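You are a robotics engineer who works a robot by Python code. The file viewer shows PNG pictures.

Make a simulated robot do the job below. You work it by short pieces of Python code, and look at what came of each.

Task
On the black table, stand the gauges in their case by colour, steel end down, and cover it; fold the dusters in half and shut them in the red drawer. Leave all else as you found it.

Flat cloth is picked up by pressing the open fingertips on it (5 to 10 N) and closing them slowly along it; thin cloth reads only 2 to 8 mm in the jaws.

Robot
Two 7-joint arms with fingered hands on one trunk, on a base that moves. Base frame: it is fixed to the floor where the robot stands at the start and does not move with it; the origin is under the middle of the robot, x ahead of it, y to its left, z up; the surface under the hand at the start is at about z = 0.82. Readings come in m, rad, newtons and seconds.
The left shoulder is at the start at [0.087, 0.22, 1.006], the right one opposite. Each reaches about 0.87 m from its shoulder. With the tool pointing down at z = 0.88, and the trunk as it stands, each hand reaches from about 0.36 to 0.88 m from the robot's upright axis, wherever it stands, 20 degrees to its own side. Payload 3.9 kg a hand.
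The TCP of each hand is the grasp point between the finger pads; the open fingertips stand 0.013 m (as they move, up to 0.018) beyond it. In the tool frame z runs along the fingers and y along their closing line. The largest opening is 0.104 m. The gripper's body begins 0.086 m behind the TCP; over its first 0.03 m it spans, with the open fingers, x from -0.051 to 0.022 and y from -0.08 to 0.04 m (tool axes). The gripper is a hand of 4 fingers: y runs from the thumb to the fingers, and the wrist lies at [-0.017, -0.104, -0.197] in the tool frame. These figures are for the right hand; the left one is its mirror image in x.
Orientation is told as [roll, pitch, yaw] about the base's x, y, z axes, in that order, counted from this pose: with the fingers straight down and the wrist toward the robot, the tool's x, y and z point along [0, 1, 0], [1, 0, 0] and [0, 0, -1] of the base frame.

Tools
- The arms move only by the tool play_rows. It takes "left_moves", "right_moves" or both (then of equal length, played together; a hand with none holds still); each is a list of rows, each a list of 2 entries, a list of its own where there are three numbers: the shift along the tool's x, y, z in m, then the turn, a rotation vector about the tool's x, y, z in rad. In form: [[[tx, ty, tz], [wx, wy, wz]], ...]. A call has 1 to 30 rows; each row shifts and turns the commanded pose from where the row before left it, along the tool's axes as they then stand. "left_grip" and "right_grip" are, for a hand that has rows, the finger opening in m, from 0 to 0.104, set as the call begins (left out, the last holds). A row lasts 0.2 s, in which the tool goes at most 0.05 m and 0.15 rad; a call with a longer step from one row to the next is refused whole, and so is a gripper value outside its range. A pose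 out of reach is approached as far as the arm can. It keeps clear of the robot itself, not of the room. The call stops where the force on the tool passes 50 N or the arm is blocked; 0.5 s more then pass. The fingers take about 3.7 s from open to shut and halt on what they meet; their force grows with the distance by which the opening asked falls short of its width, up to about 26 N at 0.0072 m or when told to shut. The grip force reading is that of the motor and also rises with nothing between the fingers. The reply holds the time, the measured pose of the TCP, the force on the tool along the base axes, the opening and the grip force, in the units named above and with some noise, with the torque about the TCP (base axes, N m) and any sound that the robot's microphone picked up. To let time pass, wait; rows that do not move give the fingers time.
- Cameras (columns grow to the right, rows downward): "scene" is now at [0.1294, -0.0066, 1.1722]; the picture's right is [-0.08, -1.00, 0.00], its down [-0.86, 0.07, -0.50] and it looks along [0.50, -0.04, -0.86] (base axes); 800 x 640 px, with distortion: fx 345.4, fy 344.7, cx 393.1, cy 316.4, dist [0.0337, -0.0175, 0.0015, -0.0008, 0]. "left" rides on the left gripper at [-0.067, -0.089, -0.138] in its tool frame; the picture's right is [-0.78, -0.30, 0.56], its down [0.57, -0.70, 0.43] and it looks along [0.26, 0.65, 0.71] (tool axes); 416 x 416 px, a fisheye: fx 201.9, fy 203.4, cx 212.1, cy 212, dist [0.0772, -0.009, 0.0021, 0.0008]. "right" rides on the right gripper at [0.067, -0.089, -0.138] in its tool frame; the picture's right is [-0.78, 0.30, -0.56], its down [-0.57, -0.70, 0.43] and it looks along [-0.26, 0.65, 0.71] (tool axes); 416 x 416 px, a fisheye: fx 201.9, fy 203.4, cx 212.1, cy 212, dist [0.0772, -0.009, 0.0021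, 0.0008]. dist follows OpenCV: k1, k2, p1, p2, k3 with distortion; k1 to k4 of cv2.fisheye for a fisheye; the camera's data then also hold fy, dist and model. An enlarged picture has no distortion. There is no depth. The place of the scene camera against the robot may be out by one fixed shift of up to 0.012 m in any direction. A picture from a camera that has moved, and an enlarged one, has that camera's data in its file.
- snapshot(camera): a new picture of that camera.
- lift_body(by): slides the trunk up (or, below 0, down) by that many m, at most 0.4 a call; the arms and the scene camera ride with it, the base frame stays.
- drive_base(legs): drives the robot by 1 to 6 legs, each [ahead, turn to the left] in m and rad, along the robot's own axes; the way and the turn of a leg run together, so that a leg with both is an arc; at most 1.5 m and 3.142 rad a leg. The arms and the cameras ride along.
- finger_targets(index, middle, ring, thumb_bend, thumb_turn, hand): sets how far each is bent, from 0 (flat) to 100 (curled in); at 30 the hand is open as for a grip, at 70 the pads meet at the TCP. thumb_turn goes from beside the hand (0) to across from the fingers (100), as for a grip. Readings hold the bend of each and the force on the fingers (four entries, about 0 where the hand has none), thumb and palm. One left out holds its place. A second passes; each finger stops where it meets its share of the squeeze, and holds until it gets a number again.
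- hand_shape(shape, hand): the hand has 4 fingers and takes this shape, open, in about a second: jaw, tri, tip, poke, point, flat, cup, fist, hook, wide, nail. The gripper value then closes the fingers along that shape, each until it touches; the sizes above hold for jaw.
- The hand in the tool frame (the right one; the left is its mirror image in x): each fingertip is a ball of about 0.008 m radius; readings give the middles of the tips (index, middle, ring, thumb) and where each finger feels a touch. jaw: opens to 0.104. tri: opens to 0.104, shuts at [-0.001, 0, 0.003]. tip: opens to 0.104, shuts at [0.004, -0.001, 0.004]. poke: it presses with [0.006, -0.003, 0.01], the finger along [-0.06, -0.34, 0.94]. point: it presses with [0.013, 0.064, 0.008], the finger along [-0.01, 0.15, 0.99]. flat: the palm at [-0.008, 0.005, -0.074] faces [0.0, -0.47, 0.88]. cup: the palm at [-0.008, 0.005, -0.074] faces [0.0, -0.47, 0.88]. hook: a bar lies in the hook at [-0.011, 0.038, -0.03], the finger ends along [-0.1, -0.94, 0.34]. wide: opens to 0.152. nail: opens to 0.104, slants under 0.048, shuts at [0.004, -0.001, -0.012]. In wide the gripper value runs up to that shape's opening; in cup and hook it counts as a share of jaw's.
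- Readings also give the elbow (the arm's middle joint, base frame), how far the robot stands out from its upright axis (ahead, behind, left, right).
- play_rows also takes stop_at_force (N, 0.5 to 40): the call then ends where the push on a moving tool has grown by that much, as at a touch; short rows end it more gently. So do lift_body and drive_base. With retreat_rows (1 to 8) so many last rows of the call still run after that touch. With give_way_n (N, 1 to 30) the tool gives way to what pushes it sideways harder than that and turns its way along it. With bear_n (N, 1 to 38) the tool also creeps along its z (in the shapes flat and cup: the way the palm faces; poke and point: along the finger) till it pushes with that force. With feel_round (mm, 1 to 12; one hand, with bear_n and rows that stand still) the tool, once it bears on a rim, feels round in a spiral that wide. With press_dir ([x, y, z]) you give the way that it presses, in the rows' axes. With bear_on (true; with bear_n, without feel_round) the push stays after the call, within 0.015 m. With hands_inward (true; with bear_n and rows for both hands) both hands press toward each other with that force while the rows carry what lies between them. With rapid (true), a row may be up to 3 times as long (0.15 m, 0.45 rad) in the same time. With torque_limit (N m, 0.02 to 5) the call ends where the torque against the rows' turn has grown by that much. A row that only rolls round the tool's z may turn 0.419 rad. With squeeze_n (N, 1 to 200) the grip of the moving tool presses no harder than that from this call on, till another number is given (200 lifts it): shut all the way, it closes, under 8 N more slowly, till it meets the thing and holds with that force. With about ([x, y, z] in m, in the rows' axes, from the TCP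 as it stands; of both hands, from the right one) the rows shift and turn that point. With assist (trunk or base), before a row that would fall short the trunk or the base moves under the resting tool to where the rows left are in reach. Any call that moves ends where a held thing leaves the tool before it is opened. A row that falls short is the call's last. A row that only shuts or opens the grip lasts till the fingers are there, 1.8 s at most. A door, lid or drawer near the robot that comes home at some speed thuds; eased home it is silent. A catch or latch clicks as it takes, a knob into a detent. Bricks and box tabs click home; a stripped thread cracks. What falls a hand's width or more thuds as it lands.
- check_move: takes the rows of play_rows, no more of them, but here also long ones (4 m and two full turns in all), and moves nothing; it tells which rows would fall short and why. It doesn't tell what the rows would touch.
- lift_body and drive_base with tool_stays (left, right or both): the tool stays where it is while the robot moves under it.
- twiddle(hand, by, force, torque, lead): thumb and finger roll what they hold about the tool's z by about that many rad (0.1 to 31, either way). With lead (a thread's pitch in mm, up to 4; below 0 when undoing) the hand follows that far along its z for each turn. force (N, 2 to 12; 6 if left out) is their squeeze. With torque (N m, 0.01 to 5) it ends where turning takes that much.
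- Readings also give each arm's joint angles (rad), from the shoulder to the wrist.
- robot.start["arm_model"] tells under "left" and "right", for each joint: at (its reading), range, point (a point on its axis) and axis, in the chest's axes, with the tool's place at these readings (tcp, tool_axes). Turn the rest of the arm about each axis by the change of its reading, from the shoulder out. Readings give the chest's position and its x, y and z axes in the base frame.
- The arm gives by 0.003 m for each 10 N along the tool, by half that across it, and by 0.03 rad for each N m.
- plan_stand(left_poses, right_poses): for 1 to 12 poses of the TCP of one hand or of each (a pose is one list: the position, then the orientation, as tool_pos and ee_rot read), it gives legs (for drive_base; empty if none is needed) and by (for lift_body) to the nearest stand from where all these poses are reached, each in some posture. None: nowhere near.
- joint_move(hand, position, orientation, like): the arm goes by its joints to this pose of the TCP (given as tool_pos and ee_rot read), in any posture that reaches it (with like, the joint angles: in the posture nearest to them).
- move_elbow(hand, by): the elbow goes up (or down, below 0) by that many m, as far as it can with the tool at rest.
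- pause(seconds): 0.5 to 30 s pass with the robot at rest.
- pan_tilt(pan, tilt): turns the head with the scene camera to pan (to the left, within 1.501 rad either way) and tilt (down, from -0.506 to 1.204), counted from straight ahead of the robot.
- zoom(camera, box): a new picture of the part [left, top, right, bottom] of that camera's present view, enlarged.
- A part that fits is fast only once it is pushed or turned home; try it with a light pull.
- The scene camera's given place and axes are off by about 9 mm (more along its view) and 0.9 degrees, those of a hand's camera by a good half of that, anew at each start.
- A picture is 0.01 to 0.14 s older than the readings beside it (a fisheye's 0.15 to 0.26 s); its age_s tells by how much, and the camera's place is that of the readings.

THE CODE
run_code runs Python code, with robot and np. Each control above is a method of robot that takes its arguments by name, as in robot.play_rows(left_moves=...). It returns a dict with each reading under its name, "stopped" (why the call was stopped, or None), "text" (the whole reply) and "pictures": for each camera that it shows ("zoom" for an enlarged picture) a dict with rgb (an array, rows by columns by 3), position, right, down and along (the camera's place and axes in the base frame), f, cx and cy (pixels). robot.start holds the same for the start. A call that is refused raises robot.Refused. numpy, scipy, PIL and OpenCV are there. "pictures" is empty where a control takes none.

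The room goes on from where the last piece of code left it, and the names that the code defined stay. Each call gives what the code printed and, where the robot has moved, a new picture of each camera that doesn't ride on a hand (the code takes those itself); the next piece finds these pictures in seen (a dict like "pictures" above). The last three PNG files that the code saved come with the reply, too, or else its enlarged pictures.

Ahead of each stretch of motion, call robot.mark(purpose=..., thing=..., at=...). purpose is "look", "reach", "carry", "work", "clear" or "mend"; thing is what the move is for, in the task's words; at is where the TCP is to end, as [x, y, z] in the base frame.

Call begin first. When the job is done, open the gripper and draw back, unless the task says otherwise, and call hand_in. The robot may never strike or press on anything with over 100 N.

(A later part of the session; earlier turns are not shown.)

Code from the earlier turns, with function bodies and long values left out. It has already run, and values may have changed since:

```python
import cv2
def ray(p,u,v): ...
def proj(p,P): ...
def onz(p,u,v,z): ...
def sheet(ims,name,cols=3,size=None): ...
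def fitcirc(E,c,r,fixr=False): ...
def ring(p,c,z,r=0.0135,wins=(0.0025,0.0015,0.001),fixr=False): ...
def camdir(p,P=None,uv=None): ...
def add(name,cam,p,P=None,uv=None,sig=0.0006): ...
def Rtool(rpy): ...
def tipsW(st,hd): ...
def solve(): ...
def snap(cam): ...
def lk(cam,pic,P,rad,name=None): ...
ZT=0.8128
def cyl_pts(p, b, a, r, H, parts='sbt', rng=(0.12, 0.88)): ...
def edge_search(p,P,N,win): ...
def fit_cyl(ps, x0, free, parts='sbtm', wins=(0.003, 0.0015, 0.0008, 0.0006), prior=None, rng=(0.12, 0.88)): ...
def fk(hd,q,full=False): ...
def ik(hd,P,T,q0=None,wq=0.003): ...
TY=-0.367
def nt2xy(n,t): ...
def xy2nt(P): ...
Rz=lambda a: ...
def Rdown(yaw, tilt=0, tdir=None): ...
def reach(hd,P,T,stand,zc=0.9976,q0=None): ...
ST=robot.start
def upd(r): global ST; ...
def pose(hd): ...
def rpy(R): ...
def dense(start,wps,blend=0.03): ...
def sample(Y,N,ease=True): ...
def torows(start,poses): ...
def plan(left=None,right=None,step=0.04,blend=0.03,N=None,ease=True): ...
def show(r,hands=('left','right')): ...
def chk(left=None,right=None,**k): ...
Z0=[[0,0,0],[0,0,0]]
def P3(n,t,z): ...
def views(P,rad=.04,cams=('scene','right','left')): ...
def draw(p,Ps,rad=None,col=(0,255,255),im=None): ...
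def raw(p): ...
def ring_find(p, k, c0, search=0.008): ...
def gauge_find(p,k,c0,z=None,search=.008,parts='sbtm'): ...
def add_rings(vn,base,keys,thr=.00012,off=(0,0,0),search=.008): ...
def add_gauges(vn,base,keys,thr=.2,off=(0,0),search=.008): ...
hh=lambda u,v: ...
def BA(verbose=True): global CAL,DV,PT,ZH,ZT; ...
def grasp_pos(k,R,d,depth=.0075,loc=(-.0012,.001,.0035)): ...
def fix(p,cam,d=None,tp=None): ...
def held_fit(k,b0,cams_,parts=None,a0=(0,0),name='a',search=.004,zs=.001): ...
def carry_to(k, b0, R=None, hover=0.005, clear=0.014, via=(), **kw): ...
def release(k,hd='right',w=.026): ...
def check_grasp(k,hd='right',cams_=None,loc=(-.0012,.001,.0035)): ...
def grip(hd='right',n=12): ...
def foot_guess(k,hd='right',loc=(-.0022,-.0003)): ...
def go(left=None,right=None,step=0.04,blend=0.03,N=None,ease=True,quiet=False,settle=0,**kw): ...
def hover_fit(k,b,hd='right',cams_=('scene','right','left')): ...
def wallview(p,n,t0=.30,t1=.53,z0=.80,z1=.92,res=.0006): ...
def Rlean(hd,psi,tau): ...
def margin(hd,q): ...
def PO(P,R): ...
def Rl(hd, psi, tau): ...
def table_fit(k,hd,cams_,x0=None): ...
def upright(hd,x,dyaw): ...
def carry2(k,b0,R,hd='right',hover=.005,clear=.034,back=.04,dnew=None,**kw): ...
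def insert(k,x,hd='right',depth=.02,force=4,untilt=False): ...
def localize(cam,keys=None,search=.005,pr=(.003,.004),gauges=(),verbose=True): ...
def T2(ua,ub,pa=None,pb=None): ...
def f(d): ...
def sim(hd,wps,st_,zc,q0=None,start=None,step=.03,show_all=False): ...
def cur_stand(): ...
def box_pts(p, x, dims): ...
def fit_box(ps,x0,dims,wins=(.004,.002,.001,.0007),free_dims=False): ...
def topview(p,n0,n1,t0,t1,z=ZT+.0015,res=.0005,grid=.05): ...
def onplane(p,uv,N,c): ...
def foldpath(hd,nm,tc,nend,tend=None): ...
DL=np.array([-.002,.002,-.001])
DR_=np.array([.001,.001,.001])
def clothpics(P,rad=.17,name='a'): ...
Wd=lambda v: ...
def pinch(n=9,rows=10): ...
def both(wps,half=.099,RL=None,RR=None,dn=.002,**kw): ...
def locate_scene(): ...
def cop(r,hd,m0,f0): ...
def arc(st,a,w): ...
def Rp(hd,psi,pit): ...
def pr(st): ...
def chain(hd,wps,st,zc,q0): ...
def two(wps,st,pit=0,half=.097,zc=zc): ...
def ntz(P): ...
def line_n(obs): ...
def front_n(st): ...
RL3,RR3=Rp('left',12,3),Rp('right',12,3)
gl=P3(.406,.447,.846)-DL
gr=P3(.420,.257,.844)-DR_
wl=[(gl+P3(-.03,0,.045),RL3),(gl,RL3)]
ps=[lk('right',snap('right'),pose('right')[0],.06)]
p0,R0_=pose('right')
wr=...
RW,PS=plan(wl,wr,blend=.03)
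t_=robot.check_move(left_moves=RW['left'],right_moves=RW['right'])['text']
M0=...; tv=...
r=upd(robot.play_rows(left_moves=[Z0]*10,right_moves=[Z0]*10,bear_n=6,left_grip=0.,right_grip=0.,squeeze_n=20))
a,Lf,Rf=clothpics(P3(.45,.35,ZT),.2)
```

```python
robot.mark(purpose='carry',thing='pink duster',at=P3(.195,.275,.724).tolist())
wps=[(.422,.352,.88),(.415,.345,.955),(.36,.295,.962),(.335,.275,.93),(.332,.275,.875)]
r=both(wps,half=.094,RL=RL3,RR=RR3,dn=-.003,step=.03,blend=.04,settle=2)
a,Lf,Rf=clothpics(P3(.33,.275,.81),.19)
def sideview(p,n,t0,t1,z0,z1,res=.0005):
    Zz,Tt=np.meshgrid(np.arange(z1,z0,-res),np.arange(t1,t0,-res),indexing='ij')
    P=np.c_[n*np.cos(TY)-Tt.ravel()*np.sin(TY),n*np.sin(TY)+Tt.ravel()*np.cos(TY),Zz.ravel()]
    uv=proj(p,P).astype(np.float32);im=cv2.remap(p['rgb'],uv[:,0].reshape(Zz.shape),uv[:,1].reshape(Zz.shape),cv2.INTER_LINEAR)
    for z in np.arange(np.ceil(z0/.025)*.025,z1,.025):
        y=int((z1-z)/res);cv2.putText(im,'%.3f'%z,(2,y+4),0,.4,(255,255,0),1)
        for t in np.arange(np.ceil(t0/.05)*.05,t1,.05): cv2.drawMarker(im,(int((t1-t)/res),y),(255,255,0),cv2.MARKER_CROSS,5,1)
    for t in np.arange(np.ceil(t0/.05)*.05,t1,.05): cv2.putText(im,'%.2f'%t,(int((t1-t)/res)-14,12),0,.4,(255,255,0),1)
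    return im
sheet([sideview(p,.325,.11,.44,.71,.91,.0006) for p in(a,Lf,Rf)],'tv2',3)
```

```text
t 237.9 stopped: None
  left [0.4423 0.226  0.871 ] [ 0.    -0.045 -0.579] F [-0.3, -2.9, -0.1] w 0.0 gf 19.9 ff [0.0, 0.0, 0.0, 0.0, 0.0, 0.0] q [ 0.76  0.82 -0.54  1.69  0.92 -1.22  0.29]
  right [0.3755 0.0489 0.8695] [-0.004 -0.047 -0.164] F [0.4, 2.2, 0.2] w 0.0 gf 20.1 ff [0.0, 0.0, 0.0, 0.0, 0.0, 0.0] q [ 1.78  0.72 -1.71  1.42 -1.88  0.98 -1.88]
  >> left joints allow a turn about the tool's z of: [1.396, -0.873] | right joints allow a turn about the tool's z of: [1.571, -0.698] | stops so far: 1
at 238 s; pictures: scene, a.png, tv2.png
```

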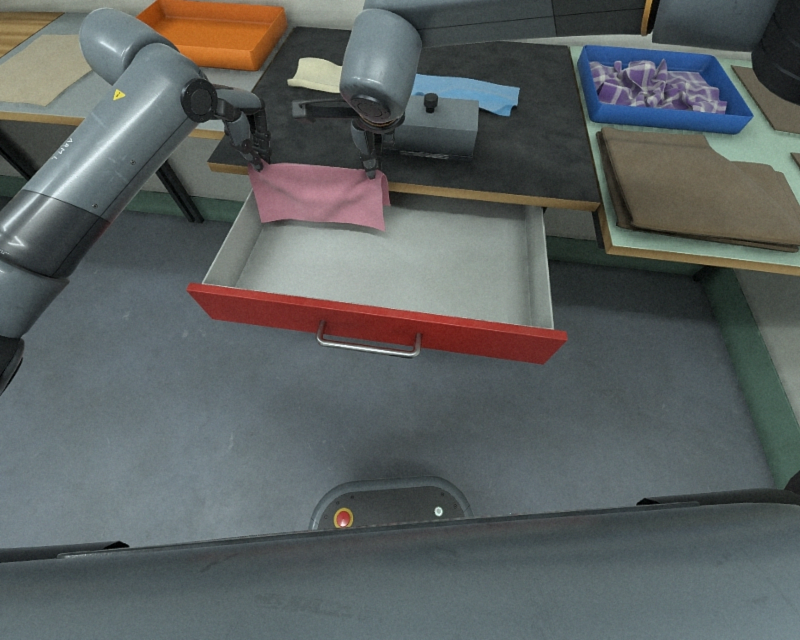

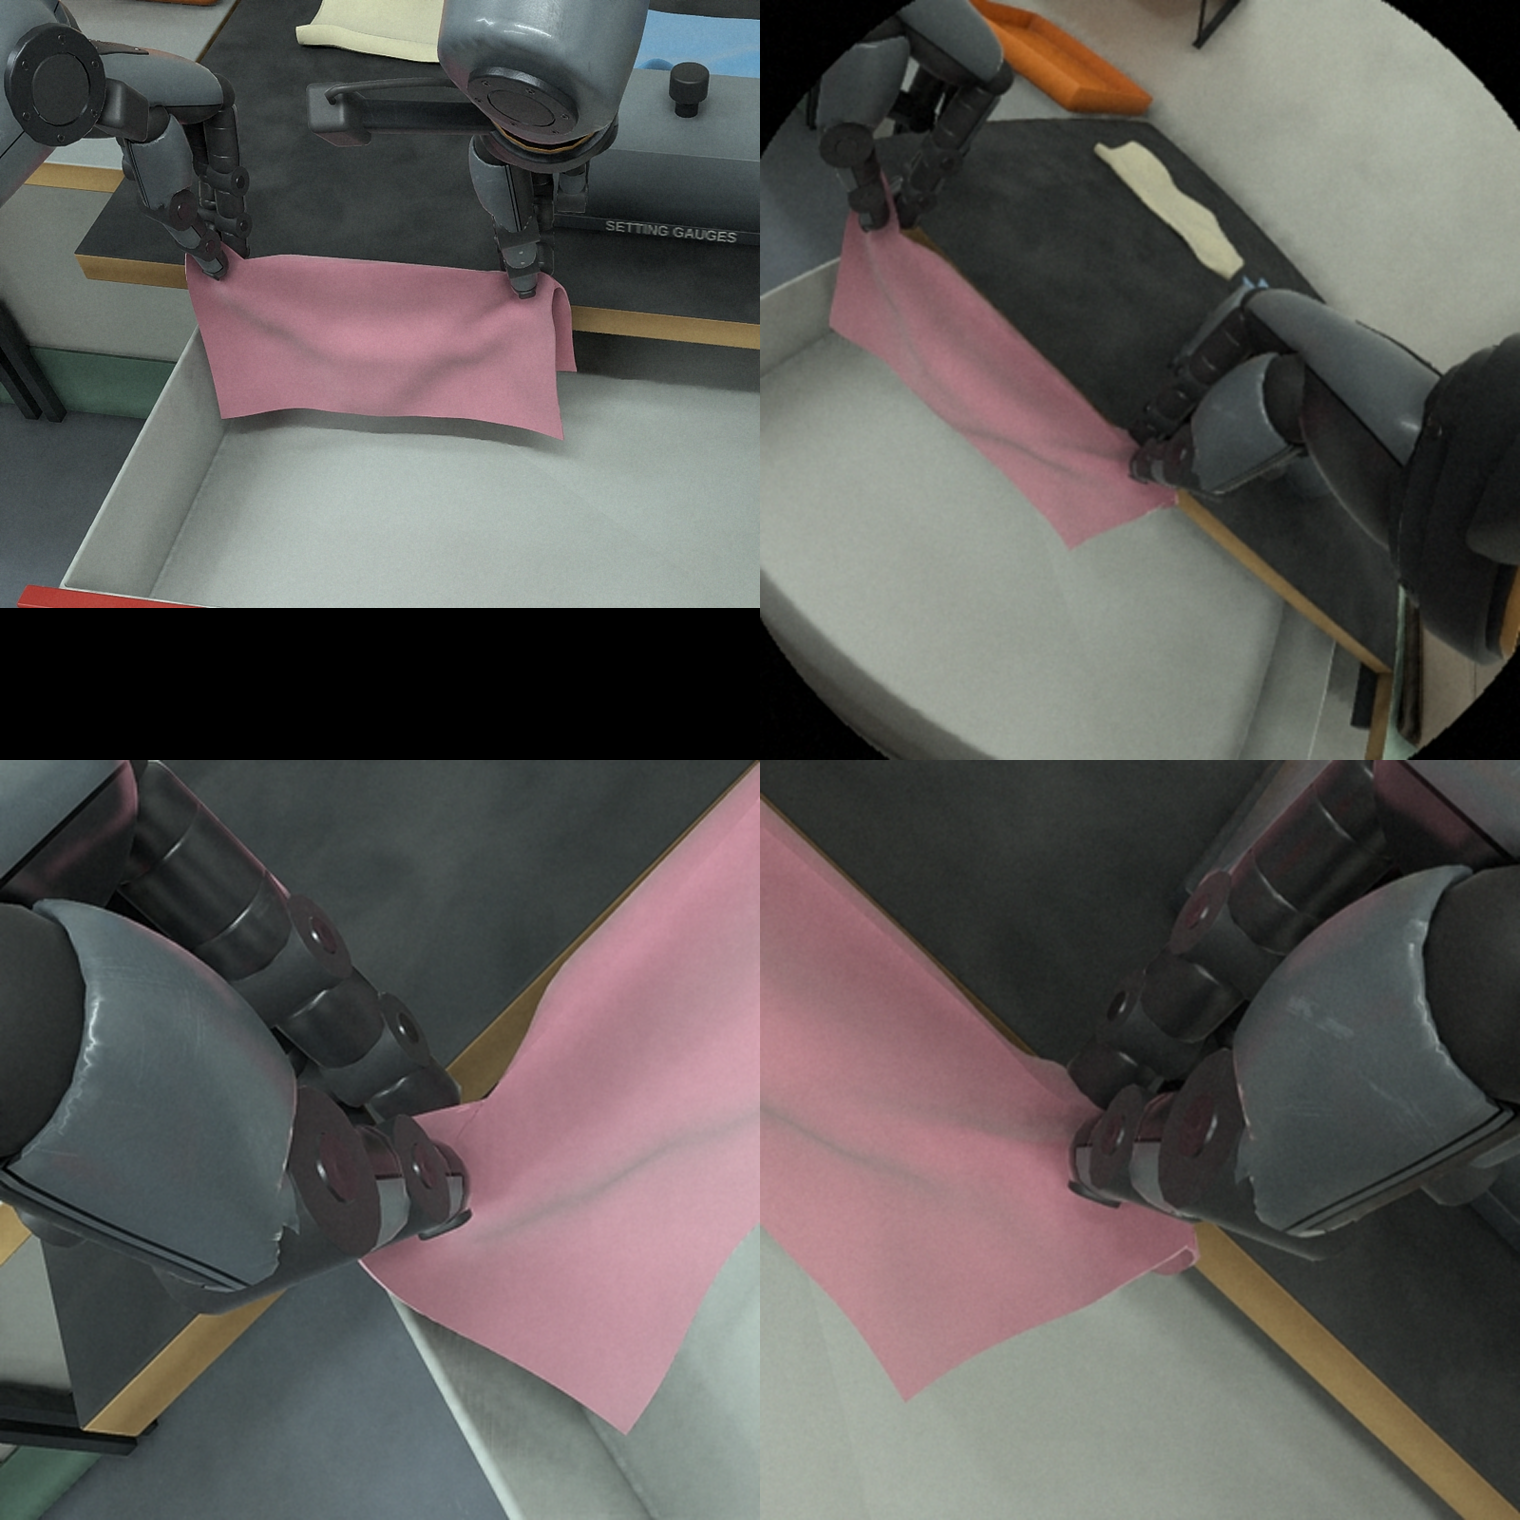

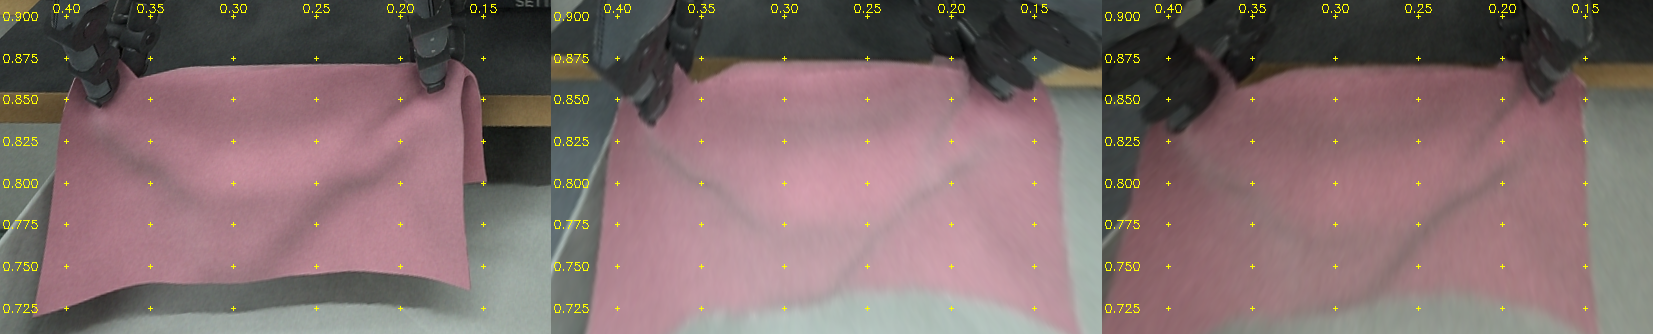

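```python
b_=lk('left',Lf,pose('left')[0],.07);c_=lk('right',Rf,pose('right')[0],.07)
def U(p,u,v,s=760): k=p['rgb'].shape[1]/s;return (p,(u+.5)*k-.5,(v+.5)*k-.5)
def T(*obs):
    A=np.zeros((3,3));b=np.zeros(3);RS=[ray(*o) for o in obs]
    for o,d in RS:
        d=d/np.linalg.norm(d);M=np.eye(3)-np.outer(d,d);A+=M;b+=M@o
    X=np.linalg.solve(A,b);return ntz(X).round(3),[round(float(np.linalg.norm(np.cross(X-o,d/np.linalg.norm(d)))),4) for o,d in RS]
print('near left',T(U(a,222,418),U(b_,627,1434-760),U(Rf,830-760,326)))
print('near right',T(U(a,563,439),U(c_,906-760,1400-760),U(Rf,1070-760,549)))
for z in(.75,.76,.77): print('far right',ntz(onz(*U(a,576,371),z)).round(3))
```

```text
near left (array([0.3  , 0.401, 0.746]), [0.0014, 0.0008, 0.0021])
near right (array([0.307, 0.155, 0.756]), [0.0005, 0.0006, 0.0008])
far right [0.382 0.157 0.75 ]
far right [0.37  0.155 0.76 ]
far right [0.359 0.154 0.77 ]
at 238 s; pictures: 1023_zoom.png, 1024_zoom.png
```

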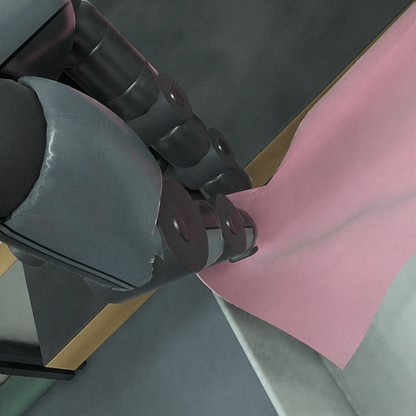

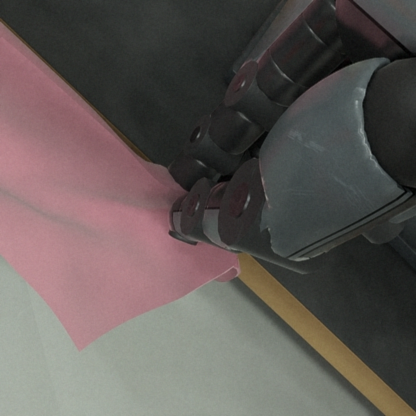

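```python
def both2(wps,half,pits,psi=12,dn=0,**kw):
    L=[(P3(n+dn,t+half,z)-DL,Rp('left',psi,p_)) for (n,t,z),p_ in zip(wps,pits)];R=[(P3(n,t-half,z)-DR_,Rp('right',psi,p_)) for (n,t,z),p_ in zip(wps,pits)]
    print(sim('left',L,*cur_stand()),sim('right',R,*cur_stand()))
    return go(left=L,right=R,**kw)
wps=[(.342,.274,.845),(.342,.274,.820),(.30,.274,.812),(.255,.274,.785),(.215,.274,.75),(.193,.274,.728)]
r=both2(wps,.093,[3,3,3,2,1,0],step=.018,blend=.012,settle=2)
a,Lf,Rf=clothpics(P3(.25,.275,.71),.19)
ZF=.7075
sheet([tv(p,.10,.40,.10,.45,z=ZF+.002) for p in (a,Lf,Rf)],'tv2',3)
```

```text
{'err': np.float64(0.0), 'elbow_min': array([0.15, 0.45, 0.91]), 'q4': (np.float64(1.62), np.float64(2.05)), 'qend': array([ 0.23,  0.95, -0.54,  2.05,  0.68, -1.03,  0.4 ])} {'err': np.float64(0.0), 'elbow_min': array([ 0.38, -0.26,  1.13]), 'q4': (np.float64(1.38), np.float64(1.73)), 'qend': array([ 1.65,  0.57, -1.81,  1.73, -2.22,  1.07, -1.34])}
t 241.8 stopped: None
  left [0.314  0.2717 0.7294] [ 0.    -0.001 -0.574] F [0.0, -2.3, 0.6] w 0.0 gf 19.5 ff [0.0, 0.0, 0.0, 0.1, 0.0, 0.0] q [ 0.23  0.96 -0.54  2.05  0.69 -1.02  0.41]
  right [0.2444 0.0977 0.7268] [-0.002 -0.005 -0.154] F [0.6, 1.8, 0.8] w 0.0 gf 20.0 ff [0.0, 0.0, 0.1, 0.0, 0.1, 0.0] q [ 1.67  0.57 -1.83  1.73 -2.22  1.06 -1.33]
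  >> left joints allow a turn about the tool's z of: [3.491, -0.698] | right joints allow a turn about the tool's z of: [5.236, -0.873] | stops so far: 1
at 242 s; pictures: scene, a.png, tv2.png
```

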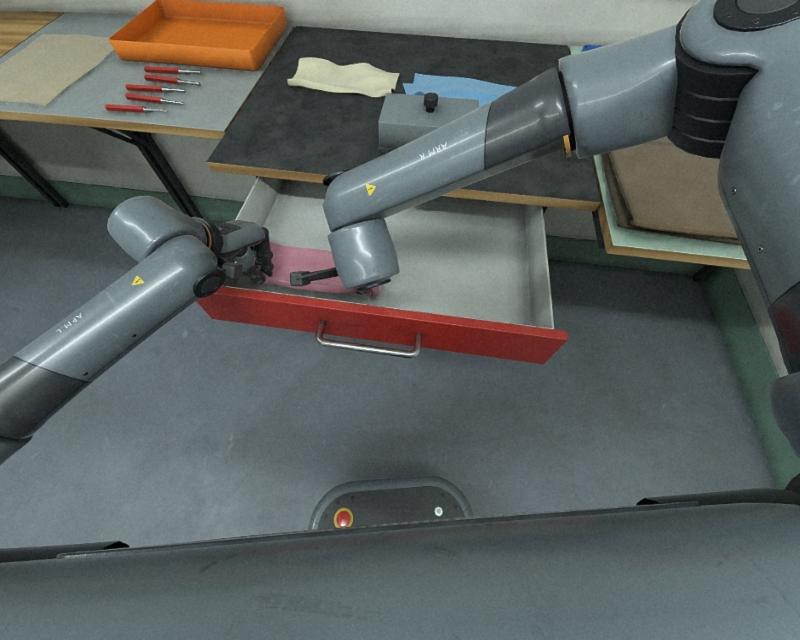

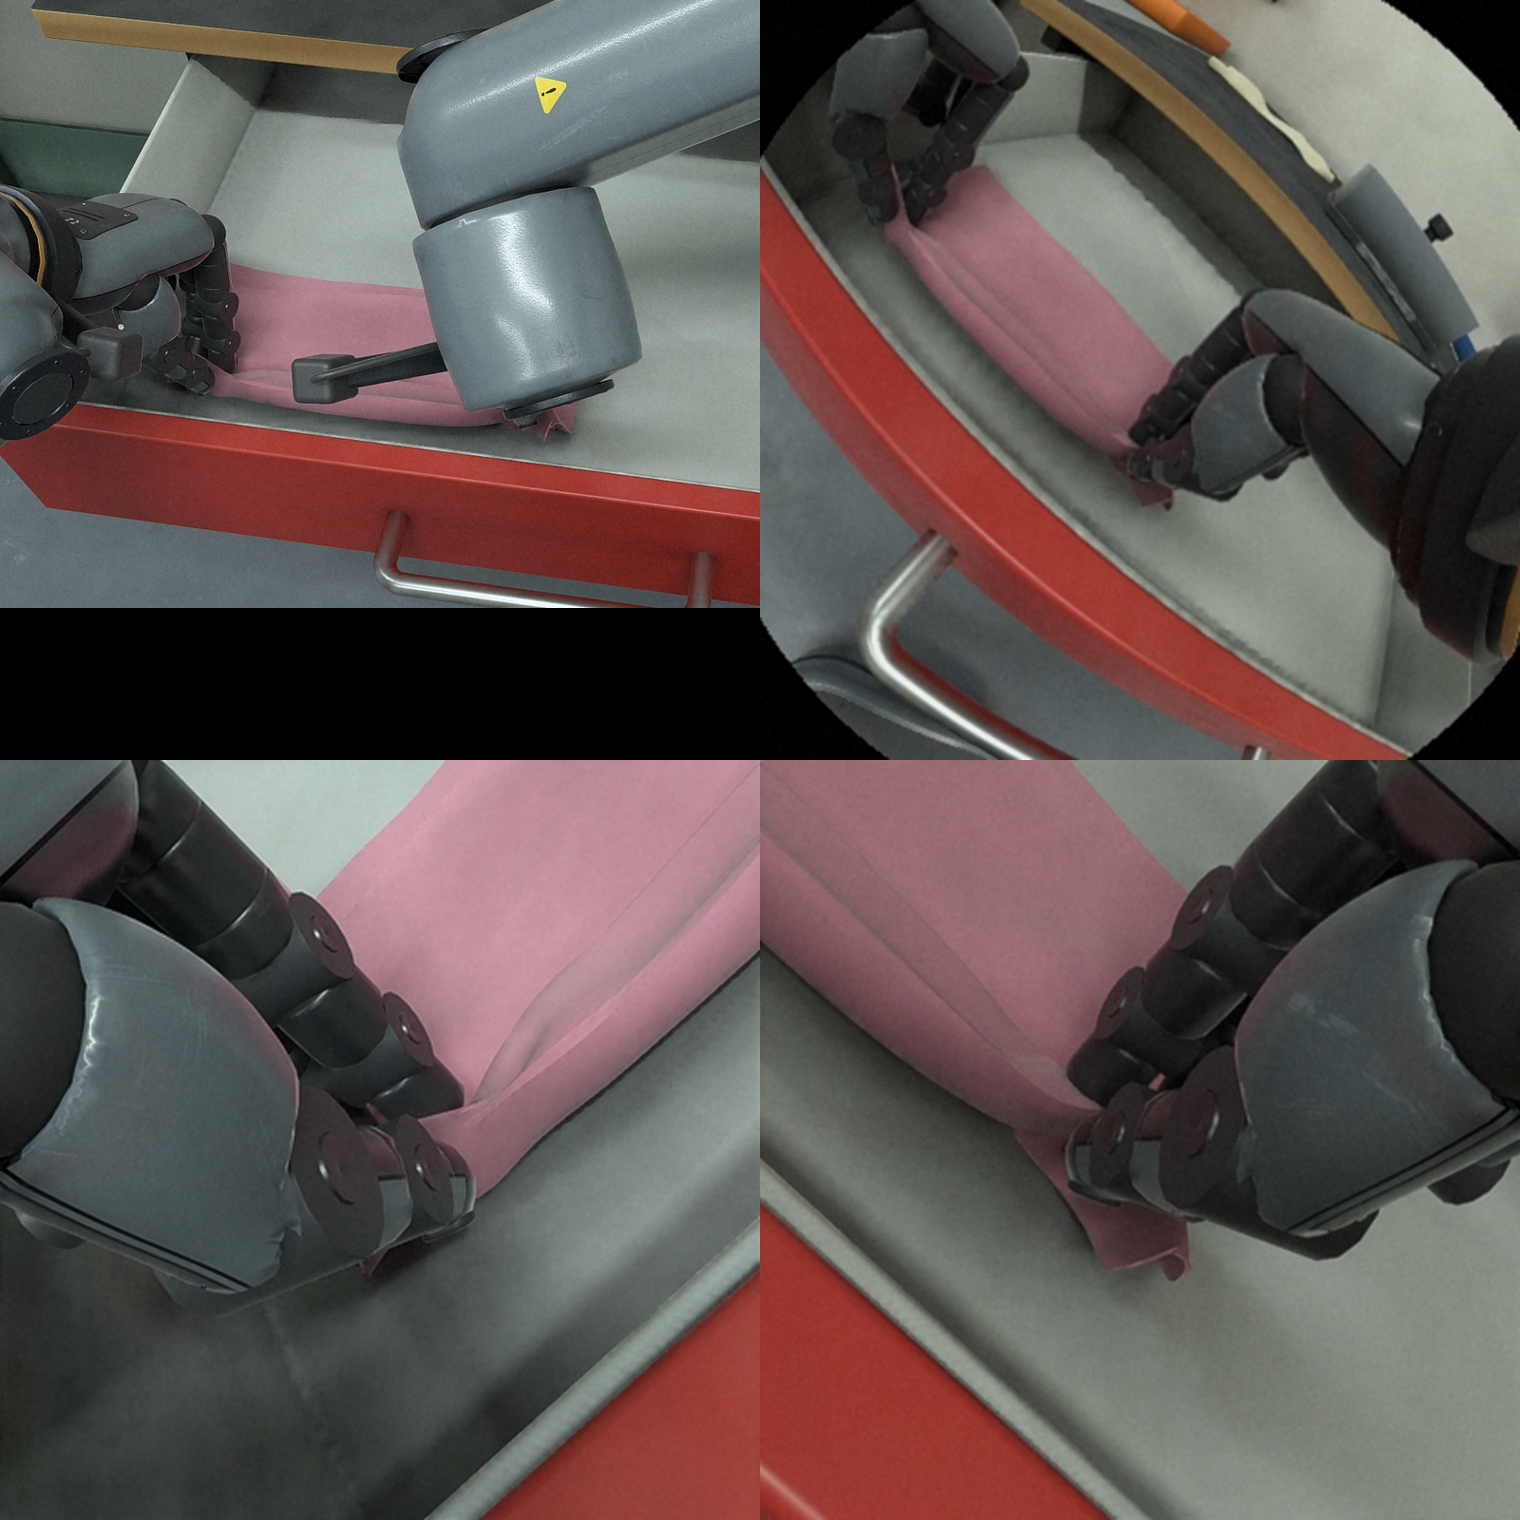

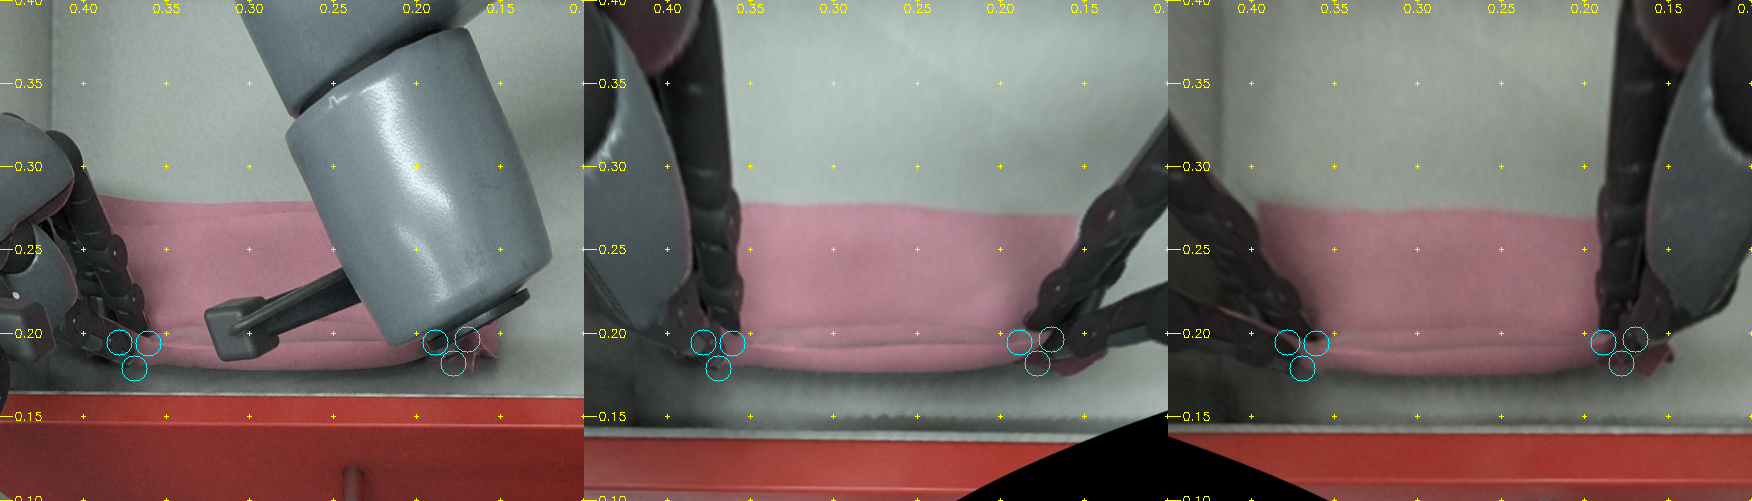

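```python
Sf=snap('scene')
ims=[lk('scene',Sf,P3(.20,.155,.715),.04),lk('scene',Sf,P3(.27,.33,.71),.07),lk('right',Rf,P3(.185,.155,.715),.04),lk('left',Lf,P3(.25,.17,.712),.06),lk('right',Rf,P3(.25,.38,.712),.06),lk('left',Lf,P3(.27,.30,.712),.05)]
sheet(ims,'z',3,620)
```

```text
at 242 s; pictures: z.png
```

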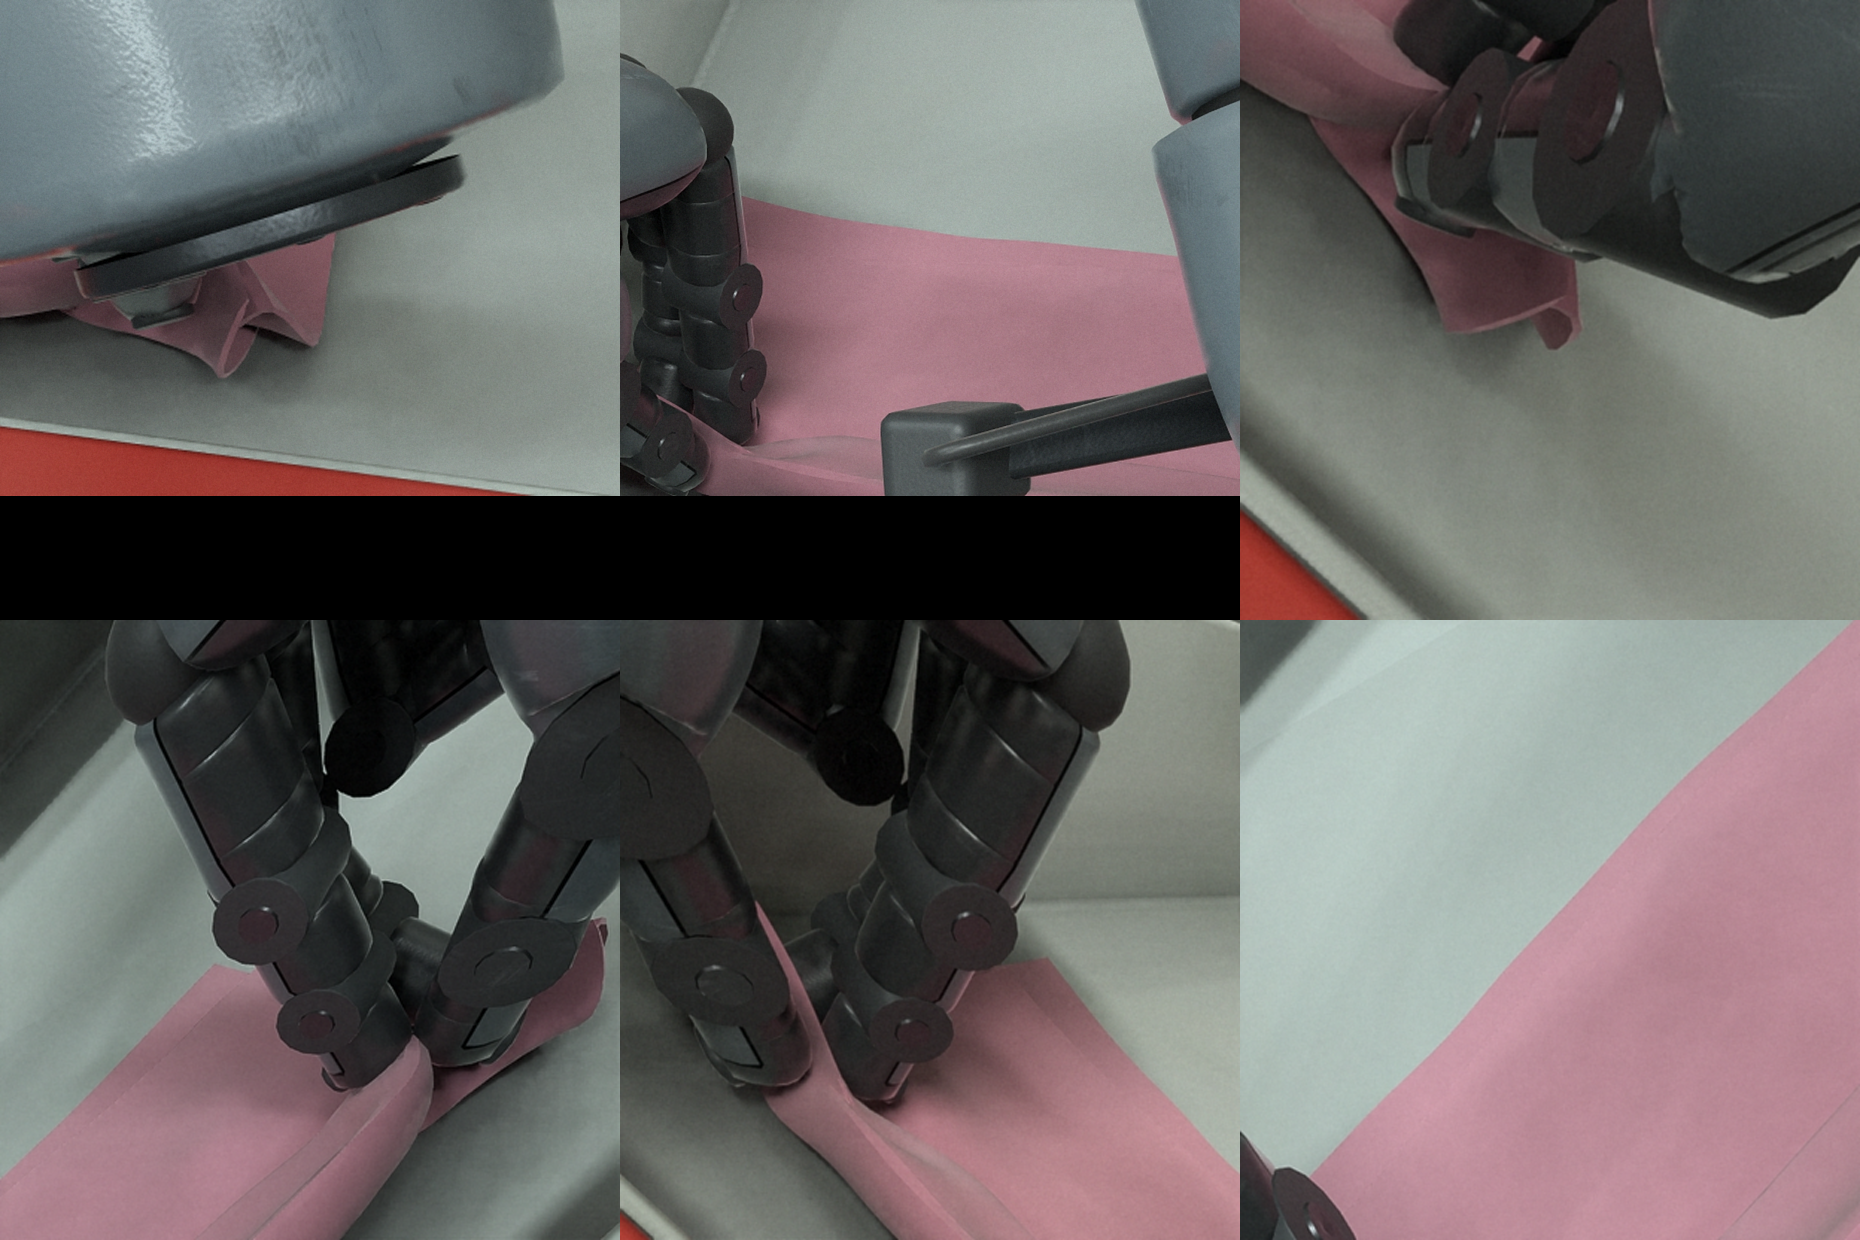

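```python
robot.mark(purpose='clear',thing='pink duster',at=P3(.18,.274,.80).tolist())
r=both2([(.181,.274,.729)],.093,[0],N=4,ease=False,left_grip=.034,right_grip=.034,quiet=True)
show(r)
r=both2([(.180,.274,.76),(.19,.272,.83)],.093,[0,0],step=.035,blend=.02,settle=2)
a,Lf,Rf=clothpics(P3(.23,.275,.71),.19)
sheet([tv(p,.10,.40,.10,.45,z=ZF+.002) for p in (a,Lf,Rf)],'tv2',3)
```

```text
{'err': np.float64(0.0), 'elbow_min': array([0.15, 0.45, 0.91]), 'q4': (np.float64(2.06), np.float64(2.09)), 'qend': array([ 0.2 ,  0.98, -0.53,  2.09,  0.68, -1.02,  0.42])} {'err': np.float64(0.0), 'elbow_min': array([ 0.38, -0.26,  1.13]), 'q4': (np.float64(1.74), np.float64(1.76)), 'qend': array([ 1.68,  0.56, -1.83,  1.76, -2.22,  1.08, -1.3 ])}
t 243.0 stopped: None
  left [0.3034 0.2761 0.7295] [ 0.    -0.001 -0.574] F [0.5, -0.4, 0.0] w 0.0356 gf 0.0 ff [0.0, 0.0, 0.0, 0.0, 0.0, 0.0] q [ 0.2   0.98 -0.53  2.09  0.68 -1.02  0.42]
  right [0.2334 0.1032 0.7275] [ 0.005  0.001 -0.155] F [-0.1, 0.0, 0.2] w 0.0335 gf 0.2 ff [0.1, 0.0, 0.1, 0.1, 0.0, 0.0] q [ 1.68  0.57 -1.83  1.76 -2.22  1.08 -1.3 ]
  >> left joints allow a turn about the tool's z of: [3.491, -0.698] | right joints allow a turn about the tool's z of: [5.585, -2.793] | stops so far: 1
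{'err': np.float64(0.0), 'elbow_min': array([0.15, 0.46, 0.92]), 'q4': (np.float64(2.15), np.float64(2.2)), 'qend': array([ 0.33,  1.06, -0.4 ,  2.2 ,  0.88, -1.22,  0.46])} {'err': np.float64(0.0), 'elbow_min': array([ 0.37, -0.26,  1.15]), 'q4': (np.float64(1.81), np.float64(1.85)), 'qend': array([ 1.83,  0.73, -1.73,  1.85, -2.01,  1.13, -1.47])}
t 244.4 stopped: None
  left [0.3099 0.2702 0.831 ] [ 0.     0.    -0.581] F [0.4, -0.5, -0.2] w 0.0353 gf 0.1 ff [0.1, 0.0, 0.0, 0.1, 0.1, 0.0] q [ 0.33  1.06 -0.4   2.2   0.88 -1.22  0.45]
  right [0.24   0.0977 0.8297] [-0.005  0.001 -0.157] F [-0.3, -0.3, -0.1] w 0.0335 gf 0.1 ff [0.0, 0.0, 0.0, 0.1, 0.1, 0.0] q [ 1.83  0.72 -1.73  1.85 -2.    1.14 -1.47]
  >> left joints allow a turn about the tool's z of: [3.491, -0.873] | right joints allow a turn about the tool's z of: [5.061, -0.873] | stops so far: 1
at 244 s; pictures: scene, a.png, tv2.png
```

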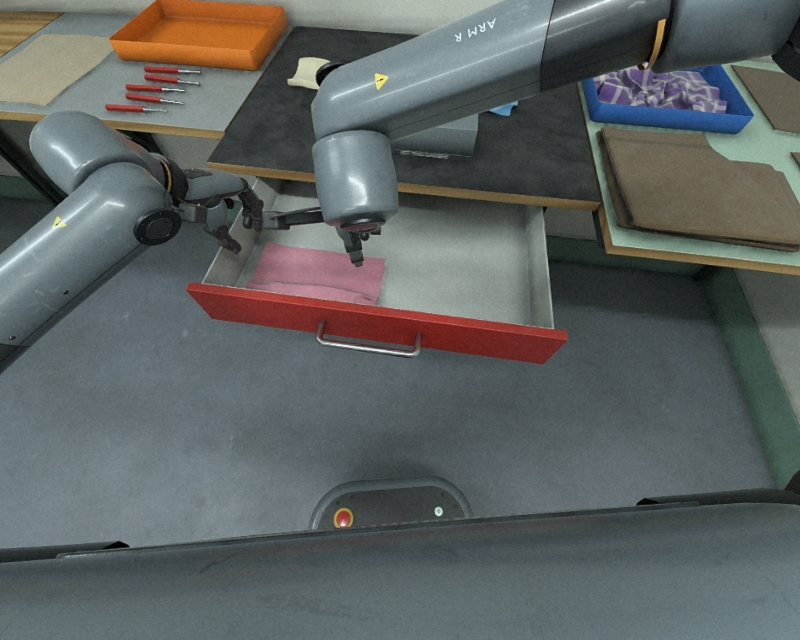

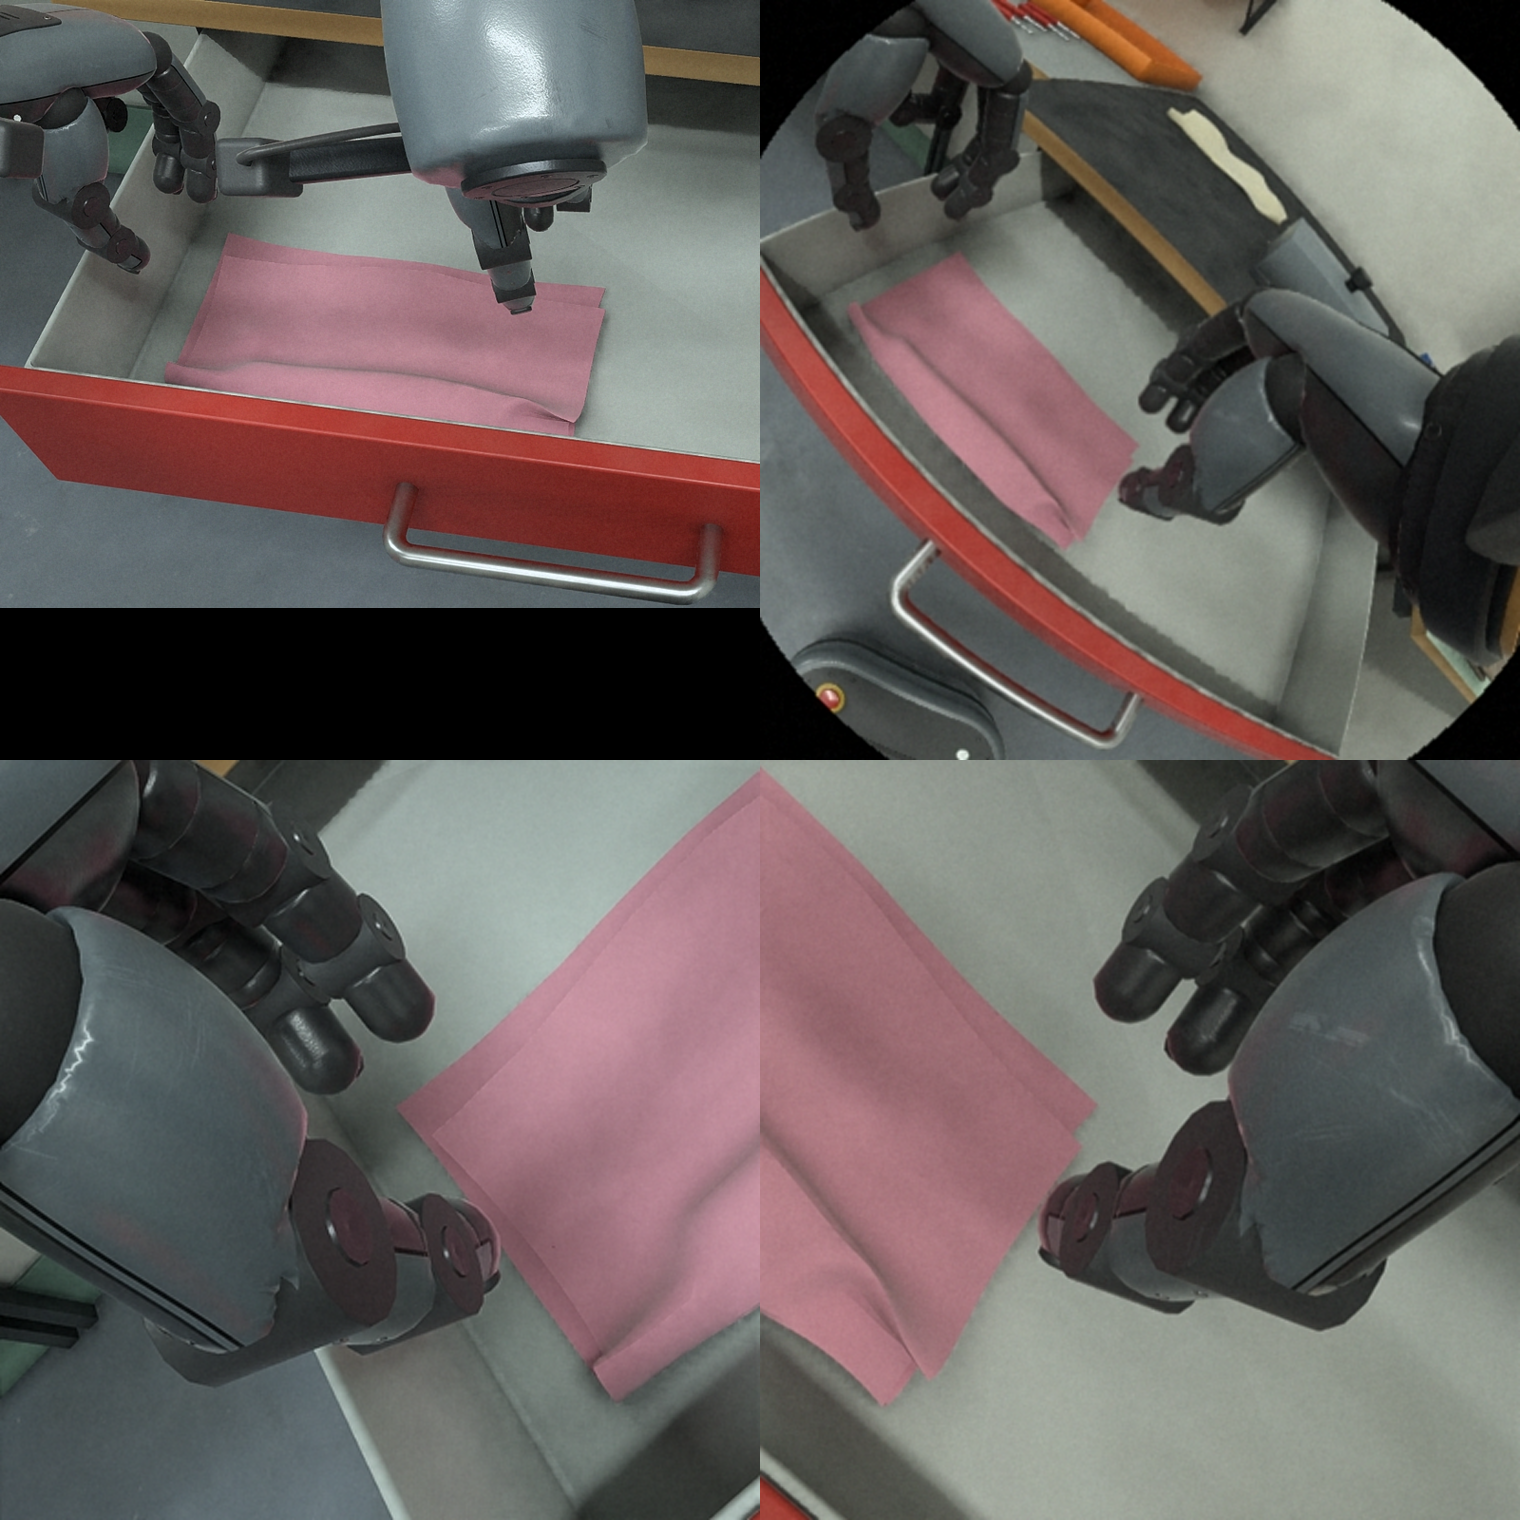

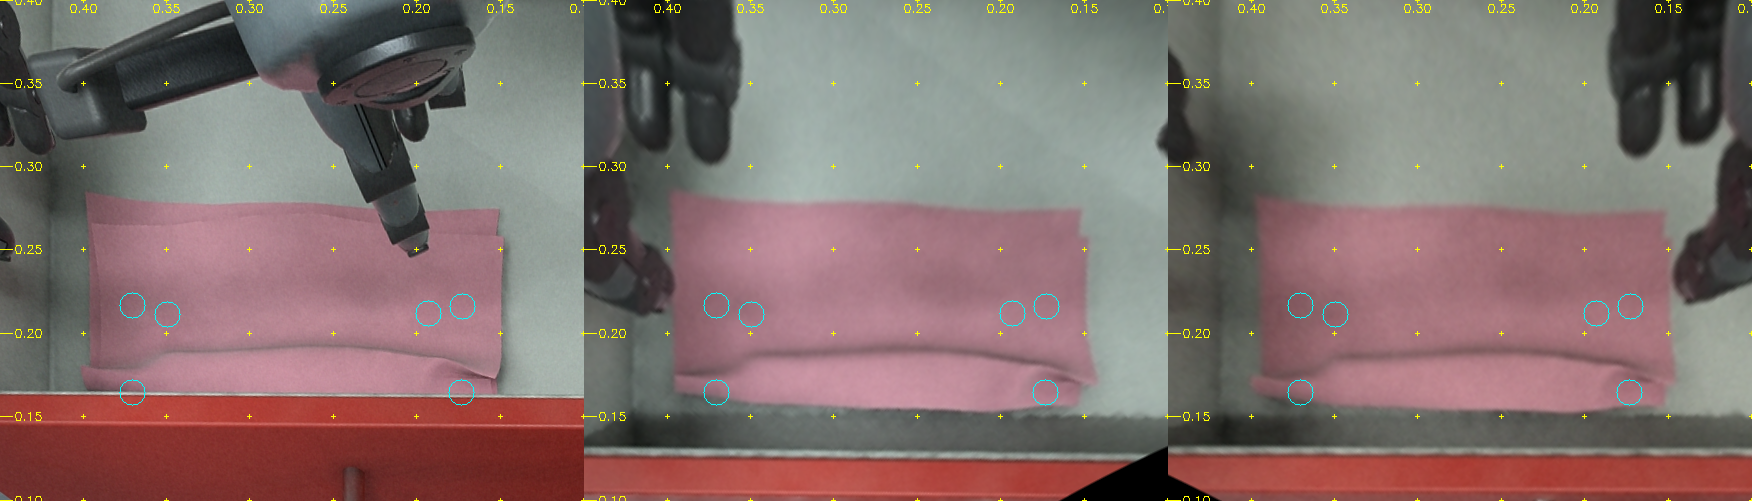

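```python
Bc,zc=cur_stand();A=arc(Bc,.19,0);print(pr(Bc),pr(A),front_n(A))
robot.mark(purpose='reach',thing='cream duster (folded)',at=P3(.665,.312,.833).tolist())
r=both2([(.22,.273,.89),(.33,.273,.945)],.095,[1,3],step=.04,blend=.04,left_grip=.05,right_grip=.05,quiet=True);show(r)
r=upd(robot.drive_base(legs=[[.19,0]]));show(r);print(pr(cur_stand()[0]))
Sf=snap('scene');Lf=snap('left');Rf=snap('right')
ps=[lk(c,p,P3(.70,.31,ZT),.16) for c,p in(('scene',Sf),('left',Lf),('right',Rf))]
sheet([tv(p,.58,.83,.13,.50) for p in ps],'tv2',3);sheet(ps,'a',3,620)
```

```text
[-0.296  0.045  0.207] [-0.11   0.084  0.207] 0.3076213812808601
{'err': np.float64(0.0), 'elbow_min': array([0.19, 0.46, 0.95]), 'q4': (np.float64(1.7), np.float64(2.17)), 'qend': array([ 0.89,  0.86, -0.51,  1.7 ,  1.01, -1.33,  0.32])} {'err': np.float64(0.0), 'elbow_min': array([ 0.35, -0.29,  1.2 ]), 'q4': (np.float64(1.44), np.float64(1.83)), 'qend': array([ 1.86,  0.8 , -1.64,  1.44, -1.78,  1.07, -1.99])}
t 246.3 stopped: None
  left [0.4425 0.2225 0.9463] [ 0.    -0.047 -0.576] F [0.4, -0.3, -0.1] w 0.049 gf 0.1 ff [0.1, 0.0, 0.0, 0.0, 0.1, 0.1] q [ 0.9   0.86 -0.52  1.69  1.01 -1.34  0.32]
  right [0.3711 0.0464 0.9439] [-0.002 -0.052 -0.162] F [-0.6, -0.1, 0.0] w 0.0497 gf 0.1 ff [0.0, 0.0, 0.0, 0.1, 0.1, 0.0] q [ 1.86  0.8  -1.63  1.44 -1.79  1.08 -1.99]
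  >> left joints allow a turn about the tool's z of: [1.396, -0.873] | right joints allow a turn about the tool's z of: [1.745, -0.698] | stops so far: 1
t 248.4 stopped: None
  left [0.6262 0.1921 0.9465] [ 0.    -0.049 -0.578] F [0.4, -0.4, 0.1] w 0.049 gf 0.0 ff [0.0, 0.0, 0.1, 0.0, 0.1, 0.0] q [ 0.9   0.86 -0.52  1.7   1.01 -1.34  0.32]
  right [0.5542 0.0148 0.9444] [ 0.    -0.056 -0.166] F [-0.6, -0.1, 0.1] w 0.0497 gf 0.2 ff [0.0, 0.1, 0.0, 0.1, 0.0, 0.0] q [ 1.86  0.8  -1.63  1.44 -1.79  1.08 -1.98]
  >> stops so far: 1
[-0.114  0.083  0.205]
at 248 s; pictures: scene, tv2.png, a.png
```

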